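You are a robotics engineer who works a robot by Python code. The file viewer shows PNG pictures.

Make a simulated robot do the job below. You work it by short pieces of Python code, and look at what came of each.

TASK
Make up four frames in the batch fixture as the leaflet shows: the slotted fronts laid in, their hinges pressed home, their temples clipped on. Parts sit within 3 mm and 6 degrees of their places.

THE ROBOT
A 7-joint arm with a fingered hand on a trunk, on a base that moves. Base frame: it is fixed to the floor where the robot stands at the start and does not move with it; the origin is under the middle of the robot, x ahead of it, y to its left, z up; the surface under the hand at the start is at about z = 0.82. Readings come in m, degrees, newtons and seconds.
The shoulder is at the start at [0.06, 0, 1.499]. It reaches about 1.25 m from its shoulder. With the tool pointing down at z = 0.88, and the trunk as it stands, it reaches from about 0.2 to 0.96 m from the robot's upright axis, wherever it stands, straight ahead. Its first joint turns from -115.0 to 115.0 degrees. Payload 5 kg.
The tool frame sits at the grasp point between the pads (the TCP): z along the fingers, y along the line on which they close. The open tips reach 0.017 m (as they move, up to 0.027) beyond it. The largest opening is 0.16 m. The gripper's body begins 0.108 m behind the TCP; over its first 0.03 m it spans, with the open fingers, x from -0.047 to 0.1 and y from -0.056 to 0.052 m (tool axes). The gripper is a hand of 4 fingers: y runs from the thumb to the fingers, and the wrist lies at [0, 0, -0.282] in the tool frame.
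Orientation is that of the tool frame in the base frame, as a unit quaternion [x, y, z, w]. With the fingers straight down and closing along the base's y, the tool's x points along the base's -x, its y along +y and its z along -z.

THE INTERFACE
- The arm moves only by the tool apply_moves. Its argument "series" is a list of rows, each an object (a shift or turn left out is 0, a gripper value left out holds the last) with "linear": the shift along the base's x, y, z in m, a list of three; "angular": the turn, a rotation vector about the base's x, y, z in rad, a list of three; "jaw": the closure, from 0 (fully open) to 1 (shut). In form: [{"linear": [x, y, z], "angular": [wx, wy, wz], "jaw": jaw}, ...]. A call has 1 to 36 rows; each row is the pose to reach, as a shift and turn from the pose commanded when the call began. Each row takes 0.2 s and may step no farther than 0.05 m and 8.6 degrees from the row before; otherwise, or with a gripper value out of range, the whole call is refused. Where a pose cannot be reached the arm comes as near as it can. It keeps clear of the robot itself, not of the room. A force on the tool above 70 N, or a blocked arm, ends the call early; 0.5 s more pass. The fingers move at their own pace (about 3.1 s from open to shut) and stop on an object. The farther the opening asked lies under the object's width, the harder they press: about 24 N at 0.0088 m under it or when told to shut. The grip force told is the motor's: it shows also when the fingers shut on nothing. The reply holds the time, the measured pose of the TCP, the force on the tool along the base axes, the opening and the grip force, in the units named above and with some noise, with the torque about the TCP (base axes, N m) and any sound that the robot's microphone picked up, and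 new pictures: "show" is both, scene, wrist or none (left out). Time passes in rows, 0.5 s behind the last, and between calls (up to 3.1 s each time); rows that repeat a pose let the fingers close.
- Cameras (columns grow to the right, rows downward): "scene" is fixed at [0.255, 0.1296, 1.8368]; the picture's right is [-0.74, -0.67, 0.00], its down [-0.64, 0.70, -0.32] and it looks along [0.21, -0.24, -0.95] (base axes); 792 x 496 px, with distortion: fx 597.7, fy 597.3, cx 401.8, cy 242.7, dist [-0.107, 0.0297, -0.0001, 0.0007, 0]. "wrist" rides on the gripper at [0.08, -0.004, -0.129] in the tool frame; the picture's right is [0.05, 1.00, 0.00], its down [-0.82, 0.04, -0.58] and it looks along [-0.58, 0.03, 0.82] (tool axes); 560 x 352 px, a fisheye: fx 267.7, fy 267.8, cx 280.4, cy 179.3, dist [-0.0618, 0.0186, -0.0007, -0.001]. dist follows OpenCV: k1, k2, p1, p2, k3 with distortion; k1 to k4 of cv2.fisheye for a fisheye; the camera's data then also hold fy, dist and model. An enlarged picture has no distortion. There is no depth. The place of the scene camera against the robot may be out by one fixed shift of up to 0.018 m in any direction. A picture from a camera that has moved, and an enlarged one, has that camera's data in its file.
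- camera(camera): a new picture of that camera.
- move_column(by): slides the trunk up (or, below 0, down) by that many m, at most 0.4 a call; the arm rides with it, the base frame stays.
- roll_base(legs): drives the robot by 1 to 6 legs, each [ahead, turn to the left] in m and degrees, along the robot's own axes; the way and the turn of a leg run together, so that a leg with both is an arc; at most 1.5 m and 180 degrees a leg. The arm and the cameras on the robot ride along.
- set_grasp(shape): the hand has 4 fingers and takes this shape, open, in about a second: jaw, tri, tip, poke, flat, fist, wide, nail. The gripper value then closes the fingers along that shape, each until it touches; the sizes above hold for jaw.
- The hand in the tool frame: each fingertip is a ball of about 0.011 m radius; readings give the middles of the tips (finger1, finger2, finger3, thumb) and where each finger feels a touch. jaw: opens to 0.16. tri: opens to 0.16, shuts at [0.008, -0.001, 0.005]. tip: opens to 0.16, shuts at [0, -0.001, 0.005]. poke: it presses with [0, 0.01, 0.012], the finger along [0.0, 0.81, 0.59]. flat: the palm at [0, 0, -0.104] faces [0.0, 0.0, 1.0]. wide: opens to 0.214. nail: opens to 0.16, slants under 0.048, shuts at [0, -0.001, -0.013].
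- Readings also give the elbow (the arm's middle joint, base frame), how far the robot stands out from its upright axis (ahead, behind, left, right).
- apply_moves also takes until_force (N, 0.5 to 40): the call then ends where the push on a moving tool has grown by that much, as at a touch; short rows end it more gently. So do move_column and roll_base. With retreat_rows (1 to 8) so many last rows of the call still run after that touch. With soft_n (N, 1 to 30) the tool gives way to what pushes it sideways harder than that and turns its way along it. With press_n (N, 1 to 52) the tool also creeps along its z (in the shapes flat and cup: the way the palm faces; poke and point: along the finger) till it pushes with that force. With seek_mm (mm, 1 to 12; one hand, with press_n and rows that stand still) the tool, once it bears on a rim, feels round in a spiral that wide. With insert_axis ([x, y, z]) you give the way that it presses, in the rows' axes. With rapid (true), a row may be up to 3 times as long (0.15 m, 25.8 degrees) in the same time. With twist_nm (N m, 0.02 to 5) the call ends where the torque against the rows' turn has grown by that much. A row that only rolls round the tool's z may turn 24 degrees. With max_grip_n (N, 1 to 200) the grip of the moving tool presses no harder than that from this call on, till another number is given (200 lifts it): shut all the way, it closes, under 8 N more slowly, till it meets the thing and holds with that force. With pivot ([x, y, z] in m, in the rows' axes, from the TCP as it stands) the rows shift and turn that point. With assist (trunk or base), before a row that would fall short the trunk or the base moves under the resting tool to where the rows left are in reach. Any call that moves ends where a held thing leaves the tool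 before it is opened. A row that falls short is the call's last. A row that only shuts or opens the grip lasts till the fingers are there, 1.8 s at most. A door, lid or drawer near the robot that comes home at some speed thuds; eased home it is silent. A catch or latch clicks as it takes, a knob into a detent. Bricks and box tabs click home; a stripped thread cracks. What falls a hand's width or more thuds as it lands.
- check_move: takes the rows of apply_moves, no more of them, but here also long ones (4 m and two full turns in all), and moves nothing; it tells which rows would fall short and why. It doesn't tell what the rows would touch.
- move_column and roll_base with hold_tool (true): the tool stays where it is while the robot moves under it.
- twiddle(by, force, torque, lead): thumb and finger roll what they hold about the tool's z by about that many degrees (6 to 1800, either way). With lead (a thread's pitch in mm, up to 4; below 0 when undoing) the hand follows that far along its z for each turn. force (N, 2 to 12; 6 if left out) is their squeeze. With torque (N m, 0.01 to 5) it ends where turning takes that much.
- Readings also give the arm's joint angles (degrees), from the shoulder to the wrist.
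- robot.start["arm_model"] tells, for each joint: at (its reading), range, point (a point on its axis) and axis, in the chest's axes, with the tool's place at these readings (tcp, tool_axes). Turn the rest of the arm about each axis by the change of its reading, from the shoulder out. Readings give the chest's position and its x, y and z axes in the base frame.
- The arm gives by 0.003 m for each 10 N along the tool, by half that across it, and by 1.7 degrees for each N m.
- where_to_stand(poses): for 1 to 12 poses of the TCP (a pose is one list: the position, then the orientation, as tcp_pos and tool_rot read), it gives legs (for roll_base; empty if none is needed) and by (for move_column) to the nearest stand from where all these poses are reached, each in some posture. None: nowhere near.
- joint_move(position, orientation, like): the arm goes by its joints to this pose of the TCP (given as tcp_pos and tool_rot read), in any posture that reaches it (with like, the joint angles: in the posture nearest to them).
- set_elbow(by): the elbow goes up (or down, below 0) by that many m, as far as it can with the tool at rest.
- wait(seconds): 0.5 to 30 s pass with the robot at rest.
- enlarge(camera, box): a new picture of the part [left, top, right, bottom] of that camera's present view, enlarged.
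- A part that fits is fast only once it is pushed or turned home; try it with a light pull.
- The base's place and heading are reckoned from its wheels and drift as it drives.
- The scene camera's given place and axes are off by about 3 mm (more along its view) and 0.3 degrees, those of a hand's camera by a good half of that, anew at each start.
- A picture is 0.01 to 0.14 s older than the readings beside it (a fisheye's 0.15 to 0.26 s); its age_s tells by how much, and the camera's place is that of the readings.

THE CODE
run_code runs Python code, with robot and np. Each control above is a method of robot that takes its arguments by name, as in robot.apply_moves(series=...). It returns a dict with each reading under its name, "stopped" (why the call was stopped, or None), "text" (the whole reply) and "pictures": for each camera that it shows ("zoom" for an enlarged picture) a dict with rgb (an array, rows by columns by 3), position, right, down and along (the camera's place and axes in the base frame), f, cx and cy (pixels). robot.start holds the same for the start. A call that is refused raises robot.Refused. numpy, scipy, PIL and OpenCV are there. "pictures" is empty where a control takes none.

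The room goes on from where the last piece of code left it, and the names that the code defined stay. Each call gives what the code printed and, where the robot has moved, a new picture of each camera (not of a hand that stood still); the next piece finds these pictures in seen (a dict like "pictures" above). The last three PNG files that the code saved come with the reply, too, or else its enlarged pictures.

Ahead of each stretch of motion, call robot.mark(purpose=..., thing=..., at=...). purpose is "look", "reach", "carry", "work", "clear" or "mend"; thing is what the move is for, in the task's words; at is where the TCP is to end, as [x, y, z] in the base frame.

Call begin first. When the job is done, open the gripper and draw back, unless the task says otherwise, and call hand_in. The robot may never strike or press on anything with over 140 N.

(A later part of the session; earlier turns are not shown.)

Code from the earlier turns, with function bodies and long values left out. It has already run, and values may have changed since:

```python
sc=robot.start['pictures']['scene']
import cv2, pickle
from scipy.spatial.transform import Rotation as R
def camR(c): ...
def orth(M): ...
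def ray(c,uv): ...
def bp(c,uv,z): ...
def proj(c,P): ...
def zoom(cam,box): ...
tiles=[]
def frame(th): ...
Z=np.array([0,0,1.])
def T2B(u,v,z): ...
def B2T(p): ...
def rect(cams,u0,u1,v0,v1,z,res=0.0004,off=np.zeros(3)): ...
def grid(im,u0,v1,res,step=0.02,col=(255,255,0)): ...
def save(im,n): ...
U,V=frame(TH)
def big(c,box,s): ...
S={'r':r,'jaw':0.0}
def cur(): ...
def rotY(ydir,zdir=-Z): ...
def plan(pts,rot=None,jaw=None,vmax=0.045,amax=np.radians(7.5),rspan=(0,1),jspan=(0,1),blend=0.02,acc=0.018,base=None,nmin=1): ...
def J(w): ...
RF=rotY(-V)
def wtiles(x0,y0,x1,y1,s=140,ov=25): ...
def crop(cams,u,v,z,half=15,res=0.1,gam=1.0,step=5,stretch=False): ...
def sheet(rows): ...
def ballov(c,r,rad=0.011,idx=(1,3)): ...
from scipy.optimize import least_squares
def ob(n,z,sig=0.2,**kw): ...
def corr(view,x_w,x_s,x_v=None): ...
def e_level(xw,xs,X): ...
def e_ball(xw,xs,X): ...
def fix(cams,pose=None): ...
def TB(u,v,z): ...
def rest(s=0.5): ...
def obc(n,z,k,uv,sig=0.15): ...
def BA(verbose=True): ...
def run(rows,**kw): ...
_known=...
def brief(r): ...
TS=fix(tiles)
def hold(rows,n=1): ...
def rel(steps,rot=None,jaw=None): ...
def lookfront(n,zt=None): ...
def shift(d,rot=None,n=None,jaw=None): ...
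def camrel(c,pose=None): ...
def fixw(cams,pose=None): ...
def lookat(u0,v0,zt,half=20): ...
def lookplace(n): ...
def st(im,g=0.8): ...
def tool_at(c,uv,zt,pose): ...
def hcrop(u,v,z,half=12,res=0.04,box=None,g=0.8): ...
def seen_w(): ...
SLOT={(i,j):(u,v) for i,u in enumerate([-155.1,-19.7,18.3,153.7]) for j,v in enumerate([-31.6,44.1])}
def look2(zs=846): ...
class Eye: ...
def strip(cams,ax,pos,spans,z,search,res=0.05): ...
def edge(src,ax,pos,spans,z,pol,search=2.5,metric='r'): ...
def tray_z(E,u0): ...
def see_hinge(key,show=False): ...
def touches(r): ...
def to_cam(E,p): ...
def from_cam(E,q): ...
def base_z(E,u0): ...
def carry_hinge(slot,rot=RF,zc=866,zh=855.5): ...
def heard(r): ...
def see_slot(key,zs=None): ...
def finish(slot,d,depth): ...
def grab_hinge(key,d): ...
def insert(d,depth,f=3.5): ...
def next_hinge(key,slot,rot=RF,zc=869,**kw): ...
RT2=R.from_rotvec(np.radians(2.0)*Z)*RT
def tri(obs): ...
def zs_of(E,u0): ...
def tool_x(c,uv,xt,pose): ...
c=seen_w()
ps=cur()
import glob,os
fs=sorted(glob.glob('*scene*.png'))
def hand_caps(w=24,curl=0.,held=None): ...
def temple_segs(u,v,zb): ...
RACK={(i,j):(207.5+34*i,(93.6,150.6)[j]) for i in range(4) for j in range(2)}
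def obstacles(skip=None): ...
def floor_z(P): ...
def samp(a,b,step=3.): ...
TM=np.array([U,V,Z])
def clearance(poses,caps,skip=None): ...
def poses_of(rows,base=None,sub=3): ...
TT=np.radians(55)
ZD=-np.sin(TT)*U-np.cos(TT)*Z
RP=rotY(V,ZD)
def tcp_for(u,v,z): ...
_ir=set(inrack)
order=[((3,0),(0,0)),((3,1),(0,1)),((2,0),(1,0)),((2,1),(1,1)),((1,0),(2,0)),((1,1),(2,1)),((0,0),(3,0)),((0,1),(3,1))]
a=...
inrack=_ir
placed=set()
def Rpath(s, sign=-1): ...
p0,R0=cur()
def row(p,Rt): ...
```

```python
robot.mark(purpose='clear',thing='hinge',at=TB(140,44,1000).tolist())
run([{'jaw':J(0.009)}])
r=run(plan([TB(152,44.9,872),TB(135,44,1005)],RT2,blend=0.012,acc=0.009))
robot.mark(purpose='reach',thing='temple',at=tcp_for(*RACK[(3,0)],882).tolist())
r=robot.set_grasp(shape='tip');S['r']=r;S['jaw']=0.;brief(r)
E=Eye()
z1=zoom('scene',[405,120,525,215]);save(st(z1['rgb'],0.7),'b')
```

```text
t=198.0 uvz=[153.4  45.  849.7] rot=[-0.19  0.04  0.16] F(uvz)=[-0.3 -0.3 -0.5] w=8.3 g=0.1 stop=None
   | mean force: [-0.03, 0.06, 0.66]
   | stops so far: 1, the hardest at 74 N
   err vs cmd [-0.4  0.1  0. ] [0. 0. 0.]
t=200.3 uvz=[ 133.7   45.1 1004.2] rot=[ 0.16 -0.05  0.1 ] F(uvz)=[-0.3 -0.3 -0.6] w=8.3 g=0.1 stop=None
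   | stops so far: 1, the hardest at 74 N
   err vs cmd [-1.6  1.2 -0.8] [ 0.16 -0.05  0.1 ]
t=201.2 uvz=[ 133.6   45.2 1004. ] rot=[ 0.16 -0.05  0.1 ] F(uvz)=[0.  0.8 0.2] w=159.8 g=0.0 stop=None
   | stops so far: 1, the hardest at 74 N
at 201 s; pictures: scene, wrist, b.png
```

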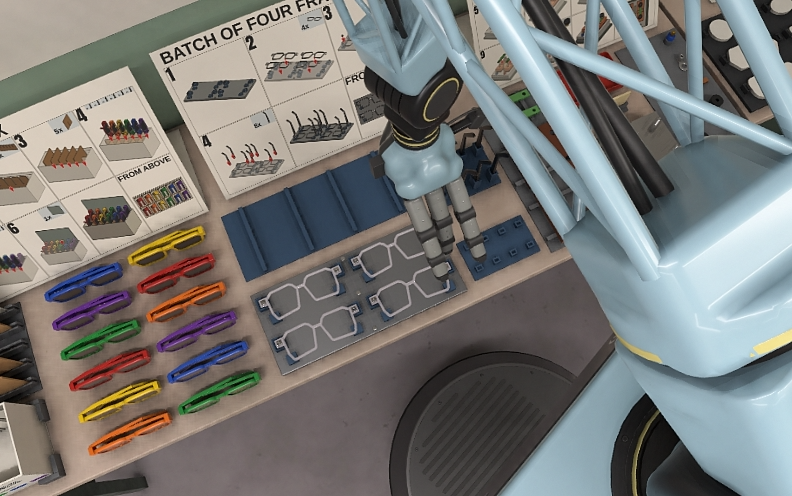

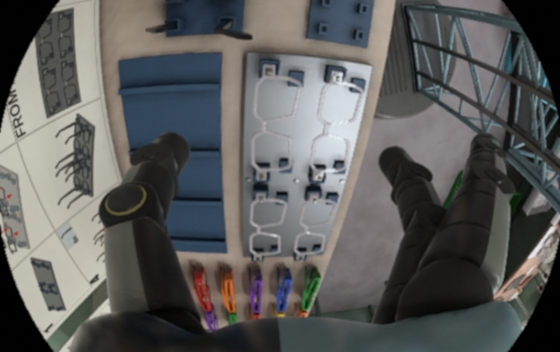

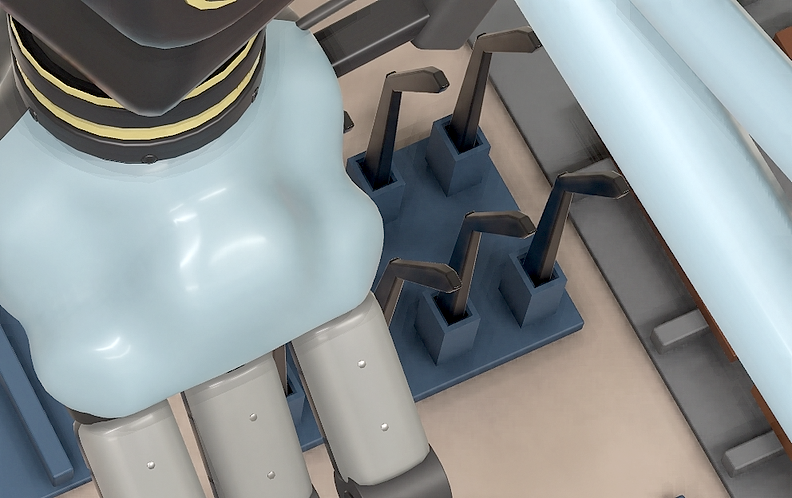

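```python
_known=_known+('stops so far',)
p0,R0=cur();GZ=882
def stand(k,back=35): return tcp_for(*RACK[k],GZ)-ZD*back/1000
goal=stand((3,0));rows=[];n=26
Rs=R0*Rpath(0).inv()
for i in range(1,n+1):
    s=i/n;e=s*s*(3-2*s);sr=np.clip(s*1.04-0.015,0,1) if i<n else 1
    p=p0+(TB(352,93.6,1005)-p0)*e+Z*0.028*np.sin(np.pi*s)
    Rt=R.from_rotvec(Rs.as_rotvec()*max(0,1-s/0.33))*Rpath(sr)
    rows.append(dict(row(p,Rt),jaw=float(J(0.024)*min(1,s*1.5))))
for f in (0.14,0.42,0.72,0.92,1): rows.append(row(TB(352,93.6,1005)*(1-f)+goal*f,RP))
steps=[np.degrees((R.from_rotvec(b['angular'])*R.from_rotvec(a['angular']).inv()).magnitude()) for a,b in zip([{'angular':[0,0,0]}]+rows[:-1],rows)]
print(len(rows),np.max(steps))
def poses_of(rows,base=None,sub=3):
    p0,R0=base or cur();out=[];pl=np.zeros(3);Rl=R.identity()
    for r_ in rows:
        l=np.array(r_.get('linear',[0,0,0]));Rn=R.from_rotvec(r_.get('angular',[0,0,0]));dv=(Rn*Rl.inv()).as_rotvec()
        for t in np.linspace(0,1,sub+1)[1:]: out.append((p0+pl+(l-pl)*t,R.from_rotvec(dv*t)*Rl*R0))
        pl,Rl=l,Rn
    return out
cl=clearance(poses_of(rows),hand_caps(24));print(cl);ck=robot.check_move(series=rows)['text'];print(ck)
if np.max(steps)<8.55 and cl[0][0]>5 and cl[1][0]>5 and ck.startswith('every'):
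    S['Rref']=RP;r=run(rows);r=rest(0.6);print(r['joint angles'],r['fingertips'])
```

```text
31 7.954906753893813
((np.float64(15.7), 84, ('rack', (3, 0)), [0.0, -25.0, 4.0]), (np.float64(22.1), 92, [-30.0, 124.0, -14.0]))
every row is in reach
fingertips at the last pose, as now bent (base frame): [[0.549, -0.4, 0.939], [0.514, -0.384, 0.901], [0.536, -0.432, 0.89], [0.352, -0.318, 0.903]]
t=207.8 uvz=[342.5  94.1 907.3] rot=[-0.21 -0.06  0.22] F(uvz)=[-0.3  0.8  0.4] w=24.7 g=0.1 stop=None
   err vs cmd [-1.1  0.8  1.6] [-0.23  0.    0.4 ]
t=208.4 uvz=[342.8  94.3 907.4] rot=[-0.1  -0.26  0.02] F(uvz)=[ 0.2 -0.3  0.2] w=24.7 g=0.0 stop=None
   | mean force: [0.55, 0.33, -0.31]
[45.9, 86.8, -22.0, 84.9, -113.0, -78.3, 88.8] [[0.0299, 0.1243, -0.0157], [-0.0003, 0.023, 0.0056], [-0.0293, 0.1251, -0.0139], [0.0, -0.0254, 0.004]]
at 208 s; pictures: scene, wrist
```

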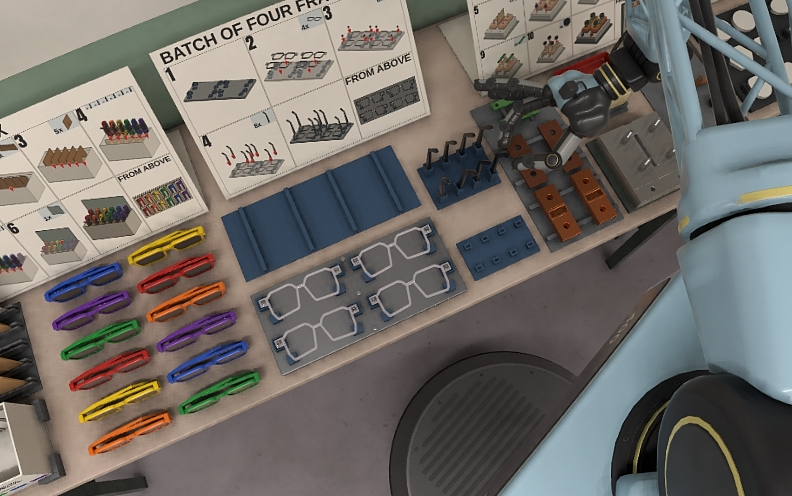

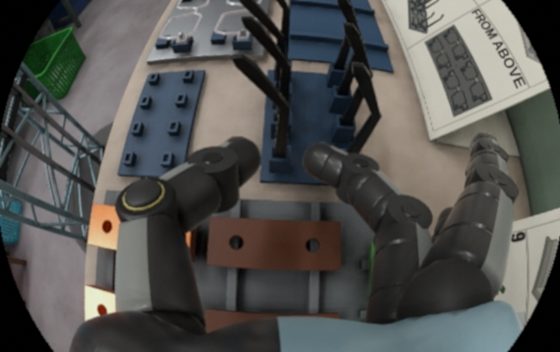

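```python
def stiles(x0,y0,x1,y1):
    return [zoom('scene',[x,y,x+132,y+83]) for x in range(x0,x1,110) for y in range(y0,y1,68)]
T2raw=stiles(240,110,540,360);T2=fix(T2raw);print(T2raw[0]['position'],tiles[0]['position'])
a=rect(T2,-0.18,0.18,-0.085,0.075,0.845,0.0003);save(grid(a,-0.18,0.075,0.0003),'a')
ims=[]
for c in (TS,T2):
    b=rect(c,0.165,0.345,0.045,0.175,0.9175,0.00025);ims.append(grid(st(b,0.7),0.165,0.175,0.00025,0.01))
save(np.hstack(ims),'b')
E=Eye();z1=zoom('wrist',[215,40,345,190]);save(st(z1['rgb'],0.6),'c')
```

```text
[0.255  0.1296 1.8368] [0.255  0.1296 1.8368]
at 208 s; pictures: a.png, b.png, c.png
```

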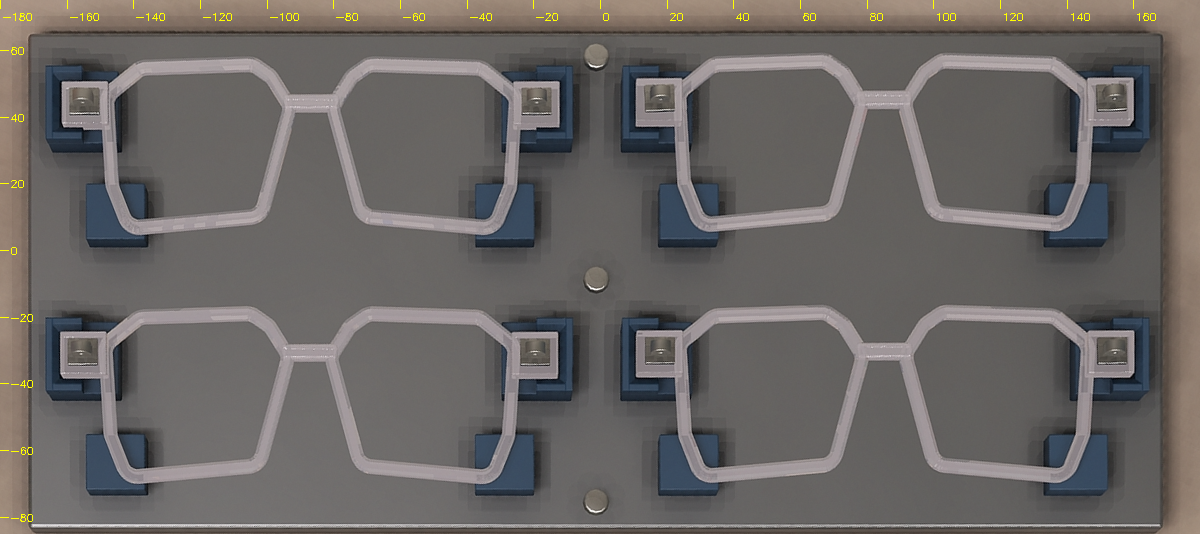

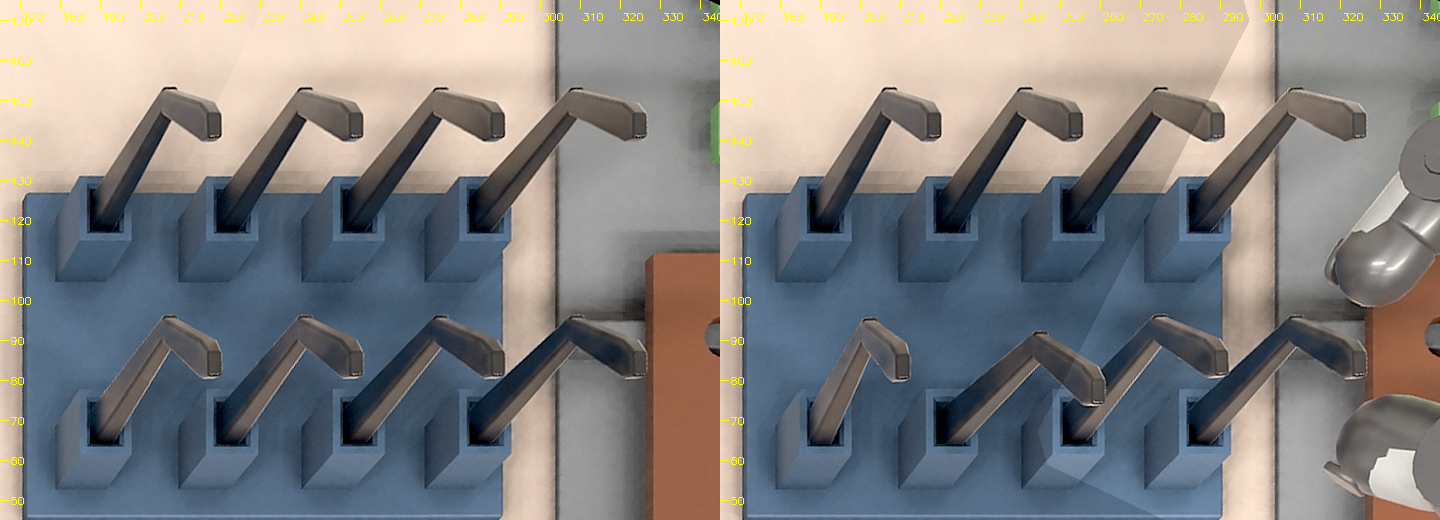

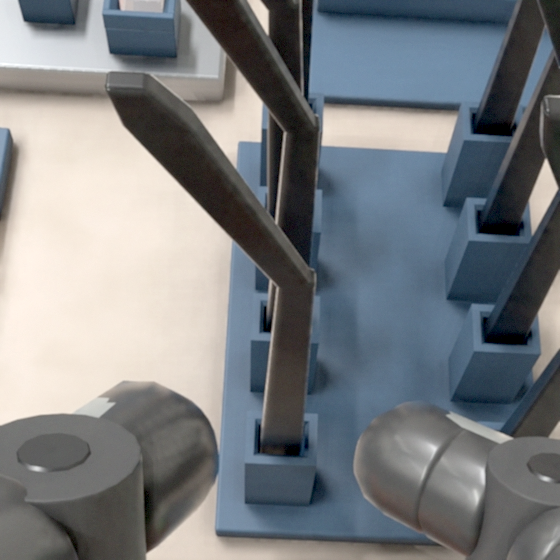

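```python
Wc=fixw(wtiles(230,40,400,200,90));print(E.cam,E.tcp)
a=rect(Wc,0.19,0.34,0.06,0.185,0.823,0.0002);b=rect(Wc,0.24,0.34,0.06,0.185,0.8515,0.0002)
save(np.hstack([grid(st(a,0.7),0.19,0.185,0.0002,0.01),grid(st(b,0.7),0.24,0.185,0.0002,0.01)]),'a')
save(np.hstack([E.crop(309.5,93.6,851.5,half=12,res=0.06,g=0.6),E.crop(309.5,150.6,851.5,half=12,res=0.06,g=0.6),E.crop(309.5,93.6,917.5,half=12,res=0.06,g=0.6)]),'b')
print([edge(TS,'v',168,[(222,226)],823,1,4,'c'),edge(TS,'v',75,[(222,226)],820,-1,4,'c'),edge(TS,'u',325,[(80,84)],823,1,4,'c')])
```

```text
[ 401.09010481   90.3457654  1046.98881193] [342.76133622  94.2513469  907.4       ]
[(np.float64(166.9506817603714), np.float64(76.29788065594897)), (np.float64(76.9883106046887), np.float64(76.56041549647244)), (np.float64(324.19165659414887), np.float64(97.08979943889882))]
at 208 s; pictures: a.png, b.png
```

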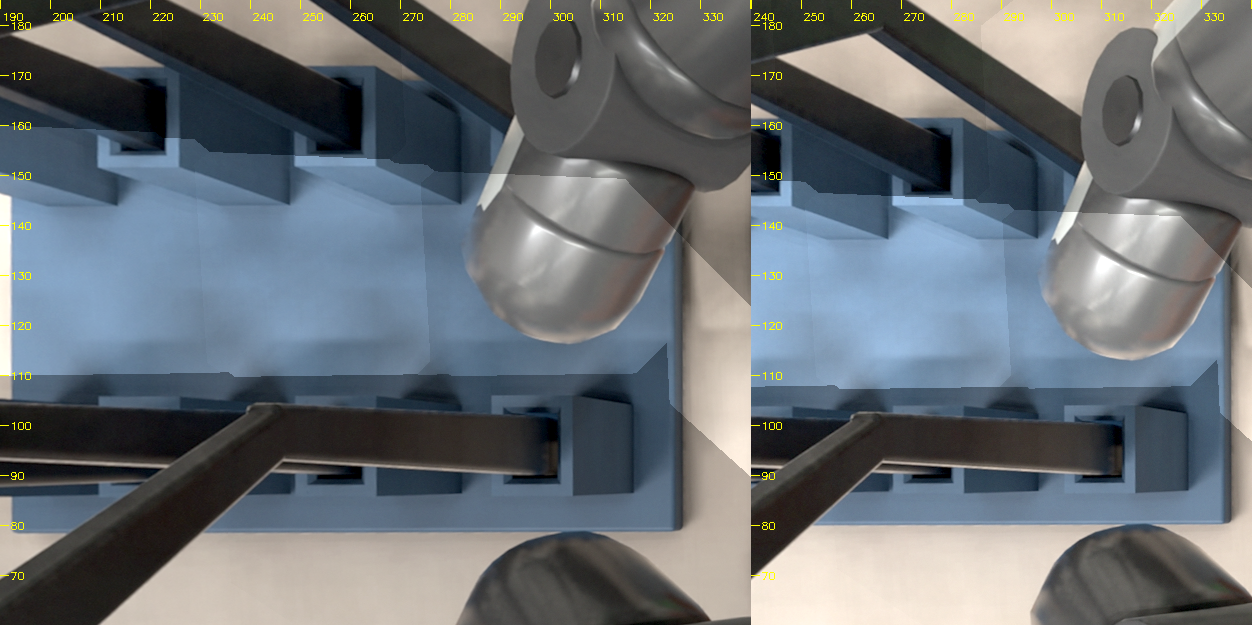

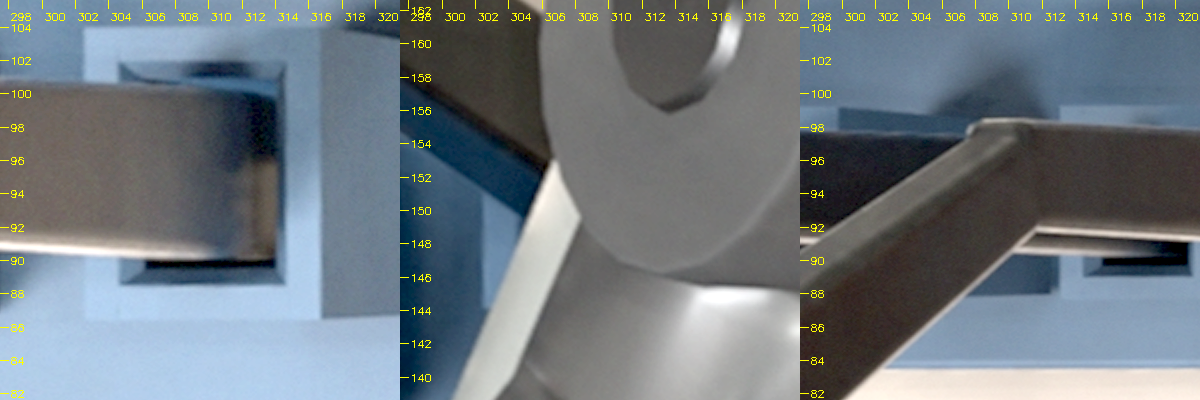

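```python
RK=dict(v0=77.0,v1=166.95,u1=324.2,u0=edge(TS,'u',191,[(80,84)],820,-1,4,'c')[0]);print(RK)
def fit_box(E,B,ztop,zbot,minstr=45,step=12,search=5,verbose=True,ulim=None):
    obs=[]
    for ax,pos,pol,lo,hi in [('v',B['v0'],-1,B['u0'],B['u1']),('v',B['v1'],1,B['u0'],B['u1']),('u',B['u0'],-1,B['v0'],B['v1']),('u',B['u1'],1,B['v0'],B['v1'])]:
        k=0 if ax=='u' else 1;z=zbot if (E.cam[k]-pos)*pol>0 else ztop
        for a in np.arange(lo+7,hi-6,step):
            uu=a if ax=='v' else pos
            if ulim and not(ulim[0]<uu<ulim[1]): continue
            e=edge(E,ax,pos,[(a-2.5,a+2.5)],z,pol,search,'c')
            if e and e[1]>minstr: obs.append((k,pos,a,z,e[0]))
    o=np.array(obs);k=o[:,0].astype(int)
    def f(x):
        # x: du,dv,dz,yaw(mrad) about the tool
        H=E.cam[2]-o[:,3];c=E.cam[k];other=o[:,2]-E.tcp[1-k]
        true=o[:,1]+x[k]+np.where(k==0,-1,1)*x[3]*1e-3*other
        return np.r_[c+(true-c)*H/(H-x[2])-o[:,4],x[3]/30,x[2]/20,x[0]/30,x[1]/30]
    best=None
    for dz0 in (-2,0,2):
        s=least_squares(f,[0,0,dz0,0],loss='cauchy',f_scale=0.15)
        if best is None or s.cost<best.cost: best=s
    res=best.fun[:len(o)];inl=abs(res)<0.4
    cnt=[int((inl&(o[:,1]==B[n])).sum()) for n in ('v0','v1','u0','u1')]
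    if verbose: print('fit',best.x.round(2),'inliers v0,v1,u0,u1',cnt,'of',len(o),'rms %.2f'%res[inl].std())
    return best.x,cnt
x,cnt=fit_box(E,RK,823,820);print(np.array([*RACK[(3,0)],851.5])+x[:3]);save(np.zeros((8,8,3),np.uint8),'a')
```

```text
{'v0': 77.0, 'v1': 166.95, 'u1': 324.2, 'u0': np.float64(192.70086045431287)}
fit [1.83 1.83 2.26 0.95] inliers v0,v1,u0,u1 [7, 0, 5, 4] of 22 rms 0.04
[311.32830736  95.42542509 853.75556861]
at 208 s; pictures: a.png
```

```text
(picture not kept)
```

```python
RACK={(i,j):(206.9+34*i,(93.5,150.5)[j]) for i in range(4) for j in range(2)}
BALL=np.array([0,0.3,4.8])
def ballmid(): p,Rt=cur();return B2T(p+Rt.apply(BALL/1000))*1000
def line(d,n=None,jaw=None,rot=None):
    d=np.array(d,float);n=n or max(2,int(np.ceil(np.linalg.norm(d)/8)))
    return [rel([d*(0.5-0.5*np.cos(np.pi*(i+1)/n))],jaw=jaw,rot=None if rot is None else np.array(rot)*(0.5-0.5*np.cos(np.pi*(i+1)/n)))[0] for i in range(n)]
g=np.array([*RACK[(3,0)],GZ])+x[:3];d=g-ballmid();print(d)
r=run(line(d,jaw=J(0.022)));r=rest(0.5)
E=Eye();x,cnt=fit_box(E,RK,823,820);print('left',np.array([*RACK[(3,0)],GZ])+x[:3]-ballmid())
z1=zoom('wrist',[220,100,340,215]);save(st(z1['rgb'],0.6),'a')
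z1=zoom('scene',[470,130,540,185]);save(st(z1['rgb'],0.7),'b')
```

```text
[-28.11374832   0.77997851 -20.37265481]
t=209.8 uvz=[316.1  94.  886.8] rot=[-0.29 -0.01  0.26] F(uvz)=[-0.2 -0.4 -0.1] w=20.8 g=0.1 stop=None
   err vs cmd [ 0.6 -0.1  1.5] [-0.31  0.06  0.44]
t=210.3 uvz=[316.4  94.  887. ] rot=[-0.15 -0.16  0.12] F(uvz)=[0.3 0.1 0.3] w=20.8 g=0.1 stop=None
   | mean force: [-0.28, -0.04, -0.09]
fit [-0.36  1.1   0.17  1.71] inliers v0,v1,u0,u1 [6, 2, 5, 6] of 22 rms 0.08
left [-3.96323087  0.27546778 -2.06353016]
at 210 s; pictures: scene, wrist, a.png, b.png
```

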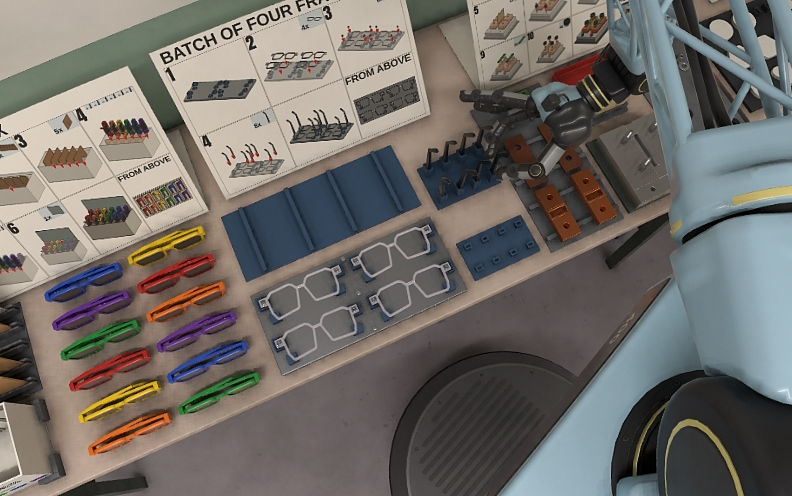

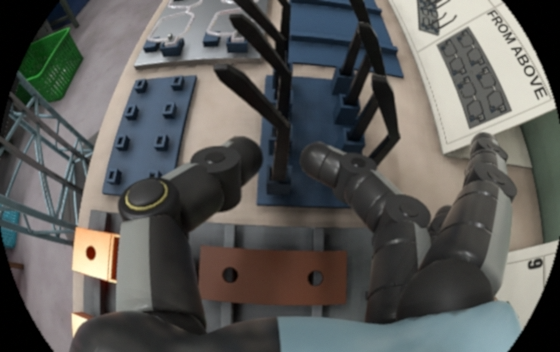

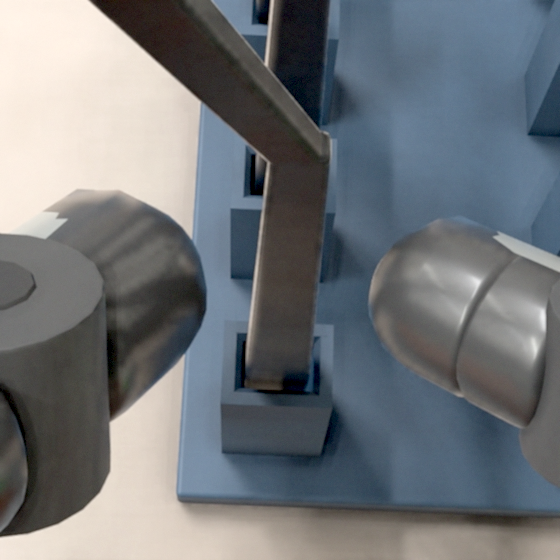

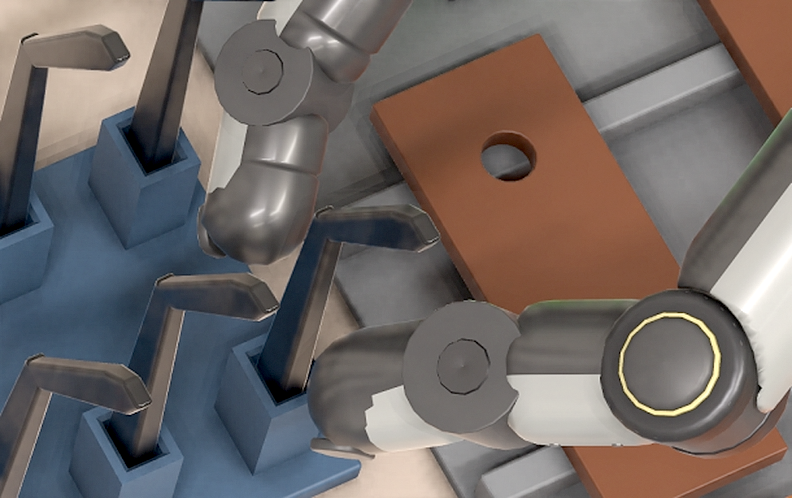

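```python
def scrop(u,v,z,half=30,res=0.1,g=0.7,step=5):
    q=proj(fix([sc])[0],TB(u,v,z))[0];s=int(max(42,half*0.95));x0=int(np.clip(q[0]-s*1.6,0,792-3.2*s));y0=int(np.clip(q[1]-s,0,496-2*s))
    return crop(fix([zoom('scene',[x0,y0,x0+3.2*s,y0+2*s])]),u,v,z,half=half,res=res,stretch=True,gam=g,step=step)
b=ballmid()-x[:3];print('ball mid in rack frame',b)
def ring(im,u0,v0,half,res,u,v,r,col=(255,0,0)): cv2.circle(im,(int((u-u0+half)/res),int((v0+half-v)/res)),int(r/res),col,1);return im
a=scrop(312,94,b[2],half=40);ring(a,312,94,40,0.1,b[0],b[1]+21.4,11);ring(a,312,94,40,0.1,b[0],b[1]-23.4,13);ring(a,312,94,40,0.1,*RACK[(3,0)],1,(0,255,0))
bb=ballmid();c=E.crop(312,94,bb[2],half=40,res=0.1,size=200,step=5);ring(c,312,94,40,0.1,bb[0],bb[1]+21.4,11);ring(c,312,94,40,0.1,bb[0],bb[1]-23.4,13);ring(c,312,94,40,0.1,*(np.array(RACK[(3,0)])+x[:2]),1,(0,255,0))
save(np.hstack([a,c])[100:700],'a')
```

```text
ball mid in rack frame [312.86323087  93.22453222 884.06353016]
at 210 s; pictures: a.png
```

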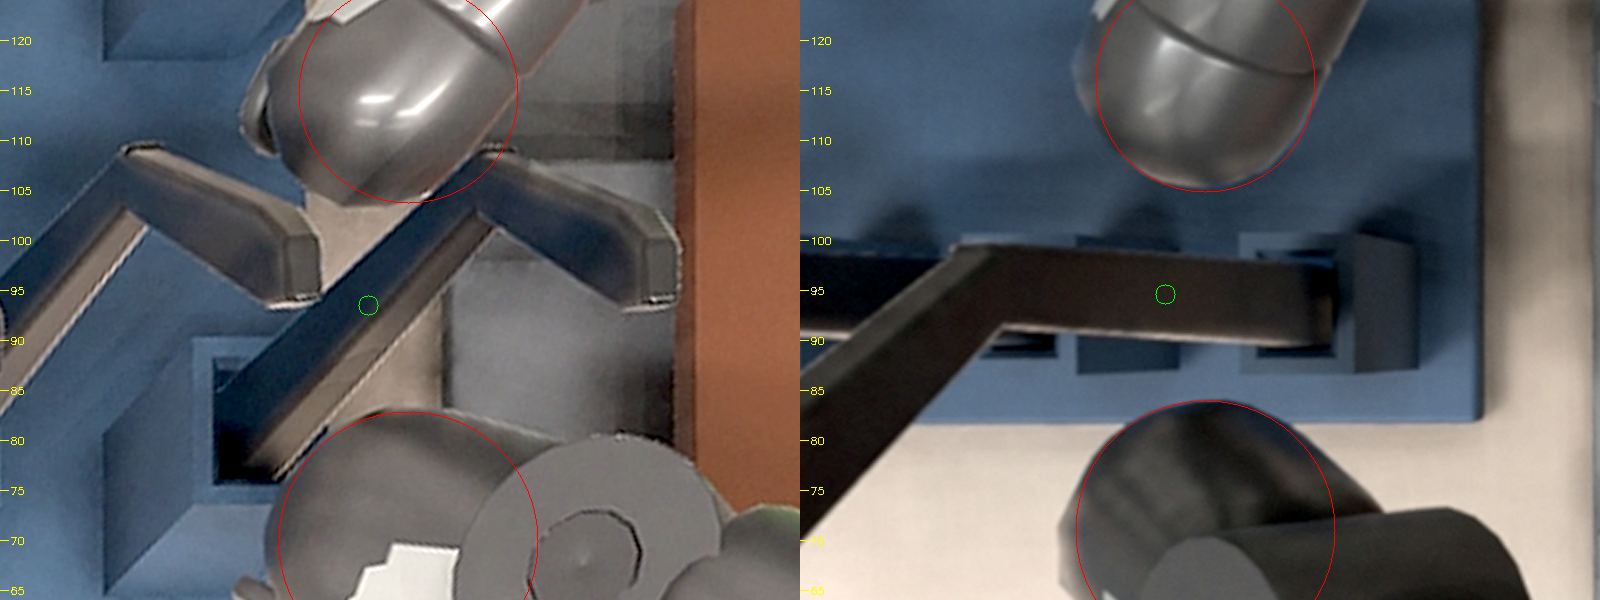

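```python
BALL=np.array([0.3,0.3,5.3])
def left(k,off=(0,0)):
    E=Eye();x,cnt=fit_box(E,RK,823,820);d=np.array([RACK[k][0]+off[0],RACK[k][1]+off[1],GZ])+x[:3]-ballmid();print('left',d.round(2));S['x']=x;S['E']=E;return d
d=left((3,0))
r=run(line(d,n=3));r=rest(0.5);d=left((3,0));print(r['joint angles']);save(np.zeros((8,8,3),np.uint8),'a')
```

```text
fit [-0.36  1.1   0.17  1.68] inliers v0,v1,u0,u1 [6, 2, 5, 6] of 22 rms 0.07
left [-3.38  0.28 -2.02]
t=211.2 uvz=[313.1  96.1 885. ] rot=[-0.11 -0.01  0.27] F(uvz)=[0.7 0.1 0.7] w=20.8 g=0.1 stop=None
   err vs cmd [1.  1.7 1.7] [-0.13  0.06  0.45]
t=211.7 uvz=[313.2  95.8 885. ] rot=[-0.1  -0.26  0.02] F(uvz)=[ 0.8 -0.3  0.6] w=20.8 g=0.0 stop=None
   | mean force: [-0.2, 0.07, 0.27]
fit [-0.75  2.15  1.23  2.29] inliers v0,v1,u0,u1 [5, 2, 5, 7] of 20 rms 0.03
left [-0.54 -0.47  1.05]
[44.4, 88.4, -20.5, 85.3, -111.0, -76.2, 88.2]
at 212 s; pictures: scene, wrist, a.png
```

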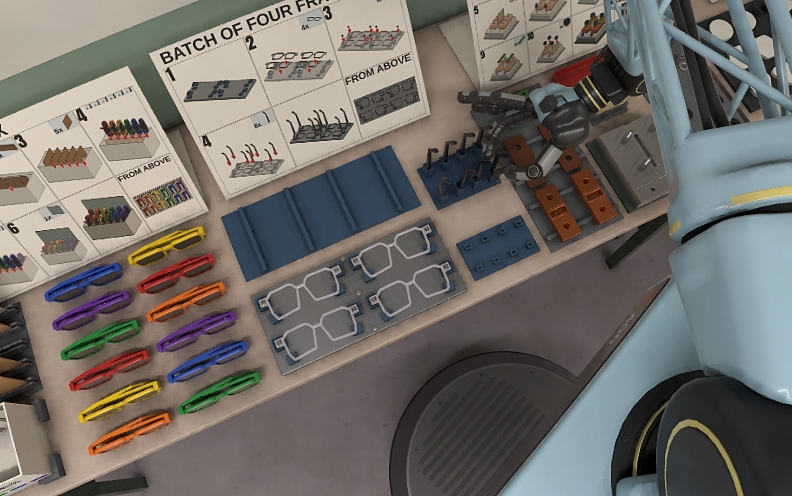

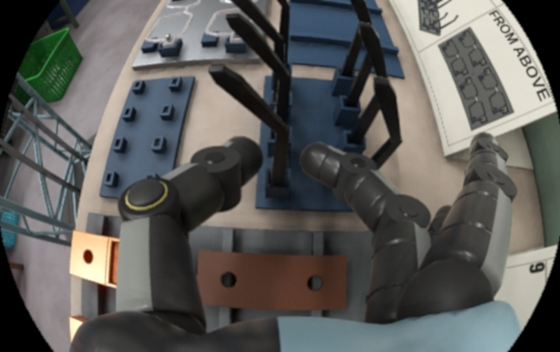

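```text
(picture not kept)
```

```python
r=run([{'jaw':1.0}]*3,max_grip_n=7.5);r=rest(0.5);print(r['fingertips']);d=left((3,0));E=S['E']
z1=zoom('wrist',[200,60,340,215]);save(st(z1['rgb'],0.6),'a')
a=scrop(312,90,917.5,half=25);save(a,'b')
```

```text
t=213.7 uvz=[313.2  95.8 885. ] rot=[-0.1  -0.26  0.02] F(uvz)=[-0.  -0.7 -0.1] w=4.5 g=7.9 stop=None
   | mean force: [-0.28, -0.02, 0.13]
   | touch: [-, [-0.0002, 0.0049, 0.0059], -, [0.0001, -0.0036, 0.0045]]
   err vs cmd [1.1 1.4 1.7] [-0.12 -0.2   0.2 ]
t=214.2 uvz=[313.2  95.8 885. ] rot=[-0.1  -0.26  0.02] F(uvz)=[-0.2  0.4  1. ] w=4.5 g=7.2 stop=None
   | mean force: [-0.06, 0.41, 0.03]
   | touch: [-, [-0.0006, 0.0058, 0.0056], -, [-0.0002, -0.0036, 0.0052]]
[[0.0298, 0.1001, 0.0027], [0.0005, 0.0124, 0.0057], [-0.0294, 0.097, 0.0041], [0.0002, -0.0136, 0.0044]]
fit [-0.84  2.19  1.26  2.54] inliers v0,v1,u0,u1 [3, 2, 5, 6] of 17 rms 0.03
left [-0.64 -0.43  1.07]
at 214 s; pictures: scene, wrist, a.png, b.png
```

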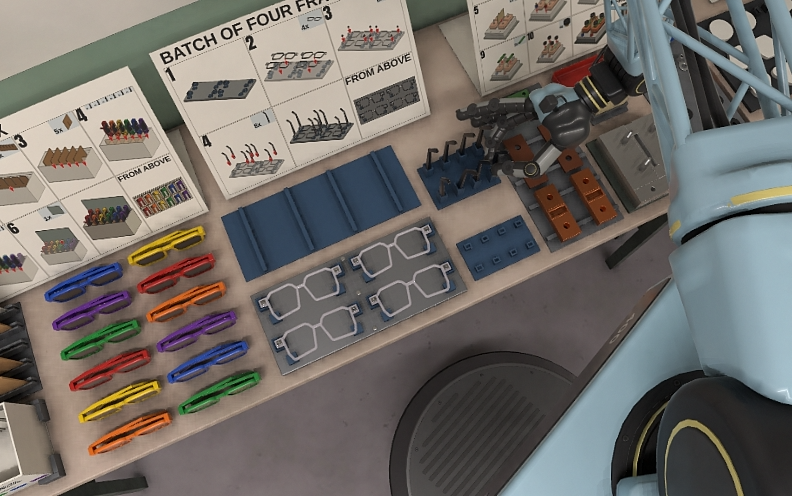

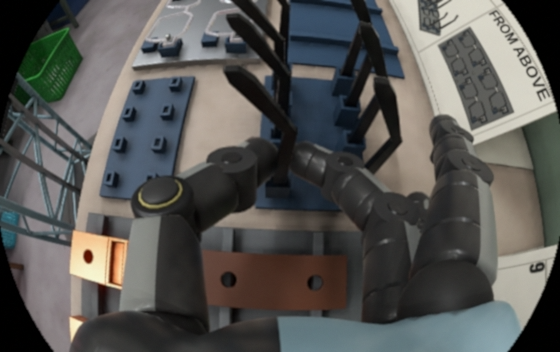

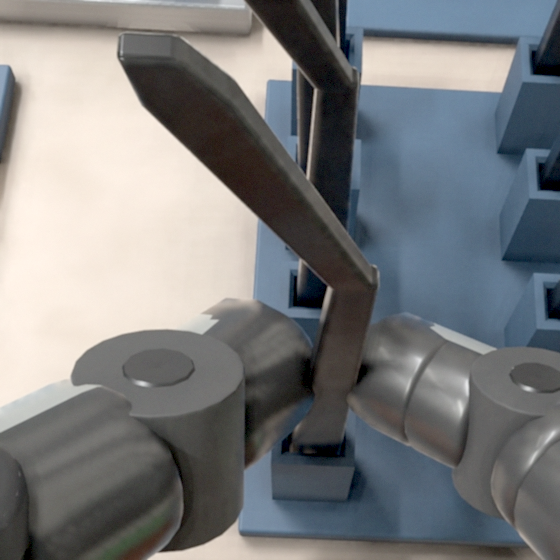

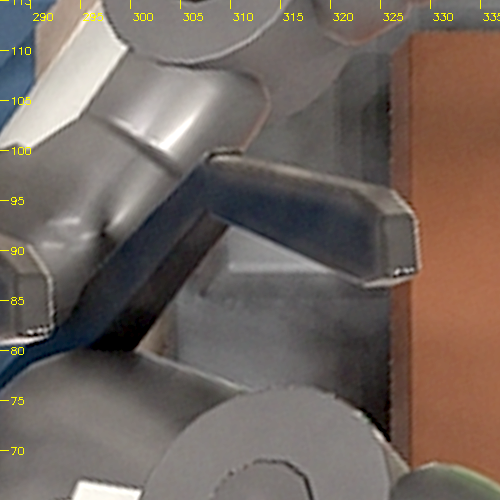

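```python
def held_caps(L=58.):
    Rm=RP.inv();o=BALL
    f=lambda d: tuple(o+Rm.apply(U*d[0]+V*d[1]+Z*d[2]))
    return [(f((0,0,-L+4)),f((0,0,93-L)),5),(f((0,0,93-L)),f((0,-23,132-L)),4)]
def safe_run(rows,caps,skip=None,need=3,**kw):
    cl=clearance(poses_of(rows),caps,skip);ck=robot.check_move(series=rows)['text'].split('\n')[0];print(len(rows),cl,ck)
    assert cl[0][0]>need and ck.startswith('every'),'not run'
    return run(rows,**kw)
def ball_to_tcp(u,v,z,rot=RP): return TB(u,v,z)-rot.apply(BALL/1000)
def carry_temple(k,slot,zh=925,ztop=1030,rot=RP):
    u,v=SLOT[slot];b=ballmid();inrack.discard(k)
    robot.mark(purpose='carry',thing='temple',at=ball_to_tcp(u,v,905,rot).tolist())
    rows=plan([ball_to_tcp(b[0]+1,b[1],ztop+12),ball_to_tcp(u+6,v,ztop+12,rot),ball_to_tcp(u,v,zh,rot)],rot,blend=[0.02,0.05],acc=0.008,rspan=(0.3,0.8))
    safe_run(rows,hand_caps(6,1.,held_caps()),skip=k,max_grip_n=11);return rest(0.6)
r=carry_temple((3,0),(0,0));print(r['joint angles'],r['fingertips'])
z1=zoom('wrist',[200,60,350,225]);save(st(z1['rgb'],0.6),'a')
save(scrop(-145,-20,880,half=45,res=0.13),'b')
```

```text
21 ((np.float64(-2.7), 10, ('rack', (3, 1)), [0.0, 21.0, -5.0]), (np.float64(1.8), 0, [-44.0, 0.0, 36.0])) every row is in reach
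Traceback (most recent call last):
  File "code106", line 16, in <module>
    r=carry_temple((3,0),(0,0));print(r['joint angles'],r['fingertips'])
  File "code106", line 15, in carry_temple
    safe_run(rows,hand_caps(6,1.,held_caps()),skip=k,max_grip_n=11);return rest(0.6)
    ~~~~~~~~^^^^^^^^^^^^^^^^^^^^^^^^^^^^^^^^^^^^^^^^^^^^^^^^^^^^^^^
  File "code106", line 8, in safe_run
    assert cl[0][0]>need and ck.startswith('every'),'not run'
           ^^^^^^^^^^^^^^^^^^^^^^^^^^^^^^^^^^^^^^^^
AssertionError: not run
at 214 s; pictures: scene, wrist
```

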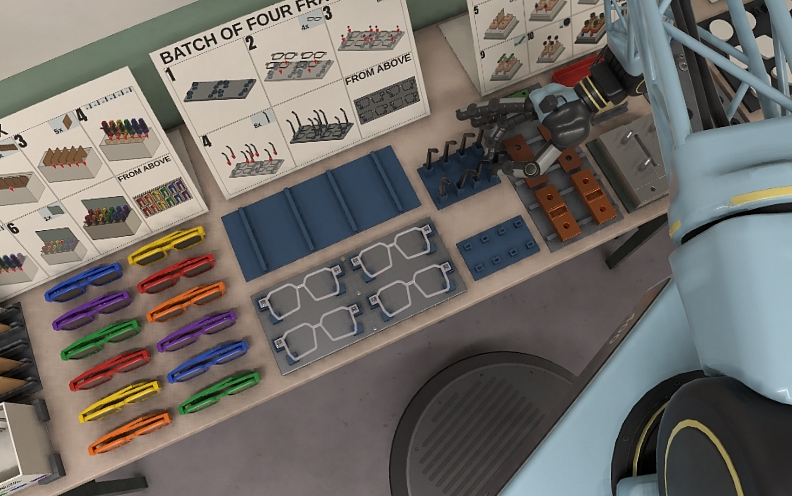

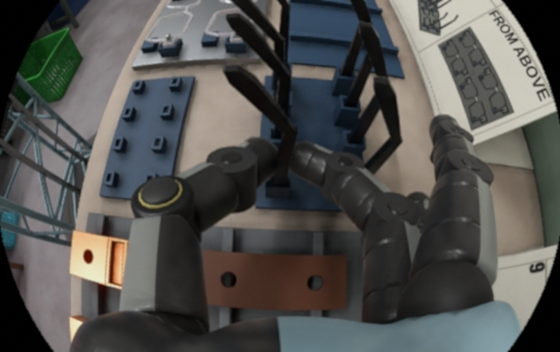

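```python
def carry_temple(k,slot,zh=925,ztop=1038,rot=RP):
    u,v=SLOT[slot];b=ballmid();inrack.discard(k)
    robot.mark(purpose='carry',thing='temple',at=ball_to_tcp(u,v,905,rot).tolist())
    if k[1]==0: pts=[ball_to_tcp(b[0],b[1],b[2]+37),ball_to_tcp(b[0]+18,b[1]-10,b[2]+62),ball_to_tcp(b[0]+18,b[1]-10,ztop+6)];bl=[0.008,0.014,0.022,0.05]
    else: pts=[ball_to_tcp(b[0],b[1],ztop+6)];bl=[0.022,0.05]
    pts+=[ball_to_tcp(u+6,v,ztop+6,rot),ball_to_tcp(u,v,zh,rot)]
    rows=plan(pts,rot,blend=bl,acc=0.006,rspan=(0.35,0.8))
    safe_run(rows,hand_caps(6,1.,held_caps()),skip=k,max_grip_n=11);return rest(0.6)
r=carry_temple((3,0),(0,0));print(r['joint angles'],r['fingertips'])
z1=zoom('wrist',[200,60,350,225]);save(st(z1['rgb'],0.6),'a')
save(scrop(-145,-20,880,half=45,res=0.13),'b')
```

```text
24 ((np.float64(6.7), 8, ('rack', (3, 1)), [0.0, 30.0, -17.0]), (np.float64(1.1), 0, [-44.0, 0.0, 36.0])) every row is in reach
t=219.5 uvz=[-152.9  -33.4  925.4] rot=[0.06 0.43 0.04] F(uvz)=[-0.3  1.3  0.2] w=4.4 g=11.0 stop=None
   | touch: [-, [-0.0005, 0.0052, 0.0063], -, [-0.0002, -0.0036, 0.0047]]
   err vs cmd [-1.2 -0.1 -0.7] [-0.06  0.23  0.24]
t=220.1 uvz=[-152.9  -33.8  925.5] rot=[0.06 0.43 0.04] F(uvz)=[-0.   0.3  0.1] w=4.4 g=11.4 stop=None
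   | mean force: [-0.09, 0.11, 0.07]
   | touch: [-, [-0.0007, 0.0052, 0.0057], -, [-0.0005, -0.004, 0.0055]]
[14.7, 81.6, 3.8, 121.1, -65.9, -58.1, 62.5] [[0.0297, 0.0952, 0.0053], [0.0005, 0.0124, 0.0057], [-0.0305, 0.0954, 0.0043], [0.0002, -0.0136, 0.0044]]
at 220 s; pictures: scene, wrist, a.png, b.png
```

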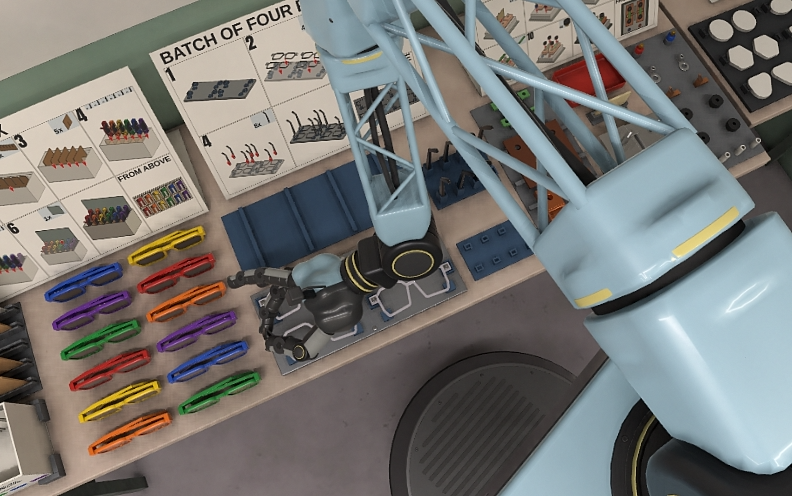

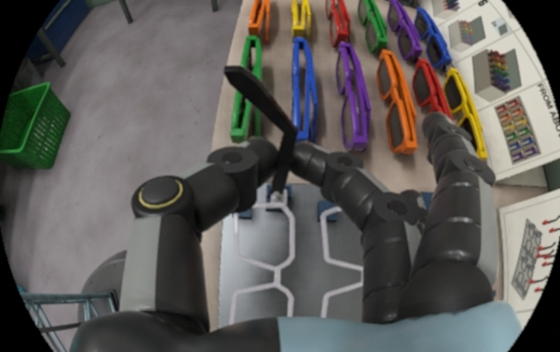

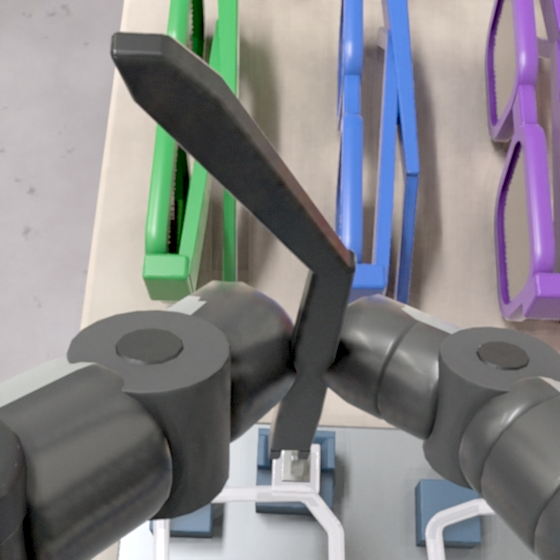

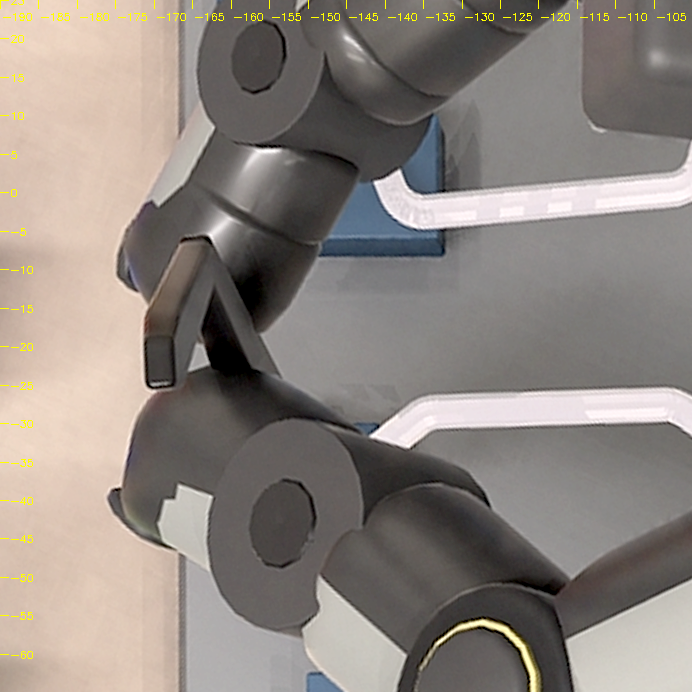

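```python
E=Eye();FX=dict(v0=-79.4,v1=70.65,u0=-173.0,u1=171.8)
print([edge(TS,'u',-173,[(-5,5)],828.7,-1,4,'c'),edge(TS,'u',172,[(-5,5)],828.7,1,4,'c'),edge(TS,'v',70,[(-60,-50)],828.7,1,4,'c'),edge(TS,'v',-79,[(-60,-50)],820,-1,4,'c')])
x,cnt=fit_box(E,FX,828.7,820,minstr=12);print(E.cam,ballmid())
b=ballmid()
ims=[E.crop(-155,-33,846,half=12,res=0.06,g=0.6),E.crop(-157,-35,b[2]-58,half=12,res=0.06,g=0.5),E.crop(-157,-30,b[2]+36,half=12,res=0.06,g=0.5),E.crop(-157,-52,b[2]+74,half=12,res=0.06,g=0.5,size=120)]
ims2=[scrop(-157,-30,b[2]+36,half=12,res=0.06,step=2),scrop(-157,-52,b[2]+74,half=12,res=0.06,step=2)]
save(np.vstack([np.hstack(ims[:3]),np.hstack([ims[3]]+ims2)]),'a')
```

```text
[(np.float64(-173.56762070614698), np.float64(17.610372592609025)), (np.float64(172.1658213769793), np.float64(16.600711769376698)), (np.float64(70.55083956435564), np.float64(32.55534469452656)), (np.float64(-78.77513753929084), np.float64(26.2484263305537))]
fit [ 0.43 -2.16  0.09  2.55] inliers v0,v1,u0,u1 [8, 0, 1, 0] of 12 rms 0.03
[ -92.89425662  -38.08956874 1064.35783416] [-157.45306076  -33.52947459  922.74026396]
at 220 s; pictures: a.png
```

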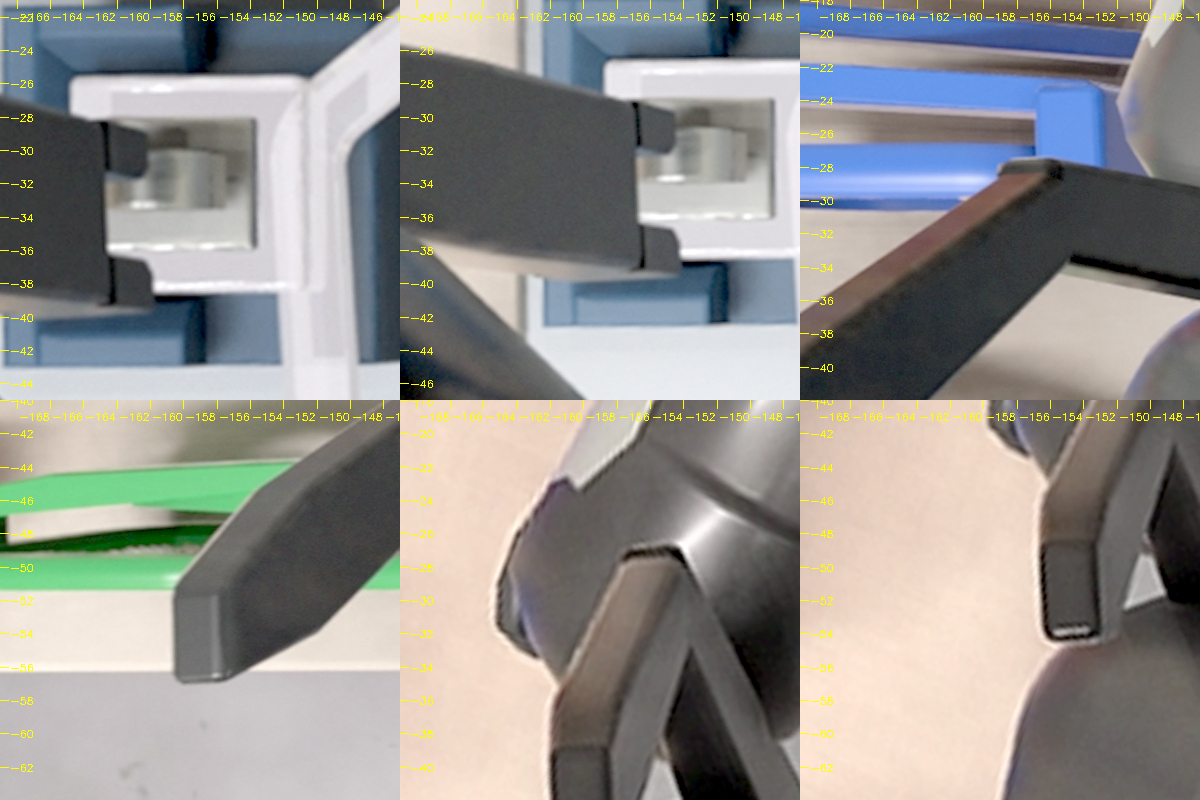

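```python
Ep=S['E'];xp=S['x'];print(Ep.cam,Ep.tcp,xp,[k for k in Ep.cache])
cams=[c[0] for c in Ep.cache.values()]+[Ep.full]
bp_=B2T(Ep.pose[0]+Ep.pose[1].apply(BALL/1000))*1000;print(bp_)
def inhand(E_,cams,dz,du=0,dv=0,half=12):
    b=B2T(E_.pose[0]+E_.pose[1].apply(BALL/1000))*1000
    im=crop(cams,b[0]+du,b[1]+dv,b[2]+dz,half=half,res=0.06,stretch=True,gam=0.5,step=2);cv2.drawMarker(im,(200,200),(255,0,0),0,14,1);return im
now=[c[0] for c in E.cache.values()]
save(np.vstack([np.hstack([inhand(Ep,[Ep.full],36.6),inhand(Ep,[Ep.full],77,0,-20),inhand(Ep,cams[:-1],0)]),np.hstack([inhand(E,[E.full],36.6),inhand(E,[E.full],77,0,-20),inhand(E,now,0)])]),'a')
for e in (Ep,E): print(camrel(e.full,e.pose))
```

```text
[ 371.52278136   91.92797402 1024.58881193] [313.19401277  95.83355552 885.        ] [-0.84189939  2.19323761  1.25607709  2.5351773 ] [(215, 35, 90), (215, 55, 90), (215, 75, 90), (215, 95, 90), (215, 115, 90), (215, 135, 90), (315, 35, 90), (315, 55, 90), (315, 75, 90), (315, 95, 90), (315, 115, 90), (315, 135, 90), (315, 155, 90), (235, 35, 90), (255, 35, 90), (275, 35, 90), (295, 35, 90), (215, 155, 90), (235, 175, 90), (255, 175, 90), (275, 175, 90), (295, 175, 90), (315, 175, 90)]
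[308.69327874  96.12741    882.18449957]
(array([  80.29,   -4.16, -128.21]), array([-0.5744,  0.0296,  0.818 ]), array([0.0549, 0.9985, 0.0025]))
(array([  80.29,   -4.16, -128.21]), array([-0.5813,  0.0278,  0.8132]), array([0.0524, 0.9986, 0.0034]))
at 220 s; pictures: a.png
```

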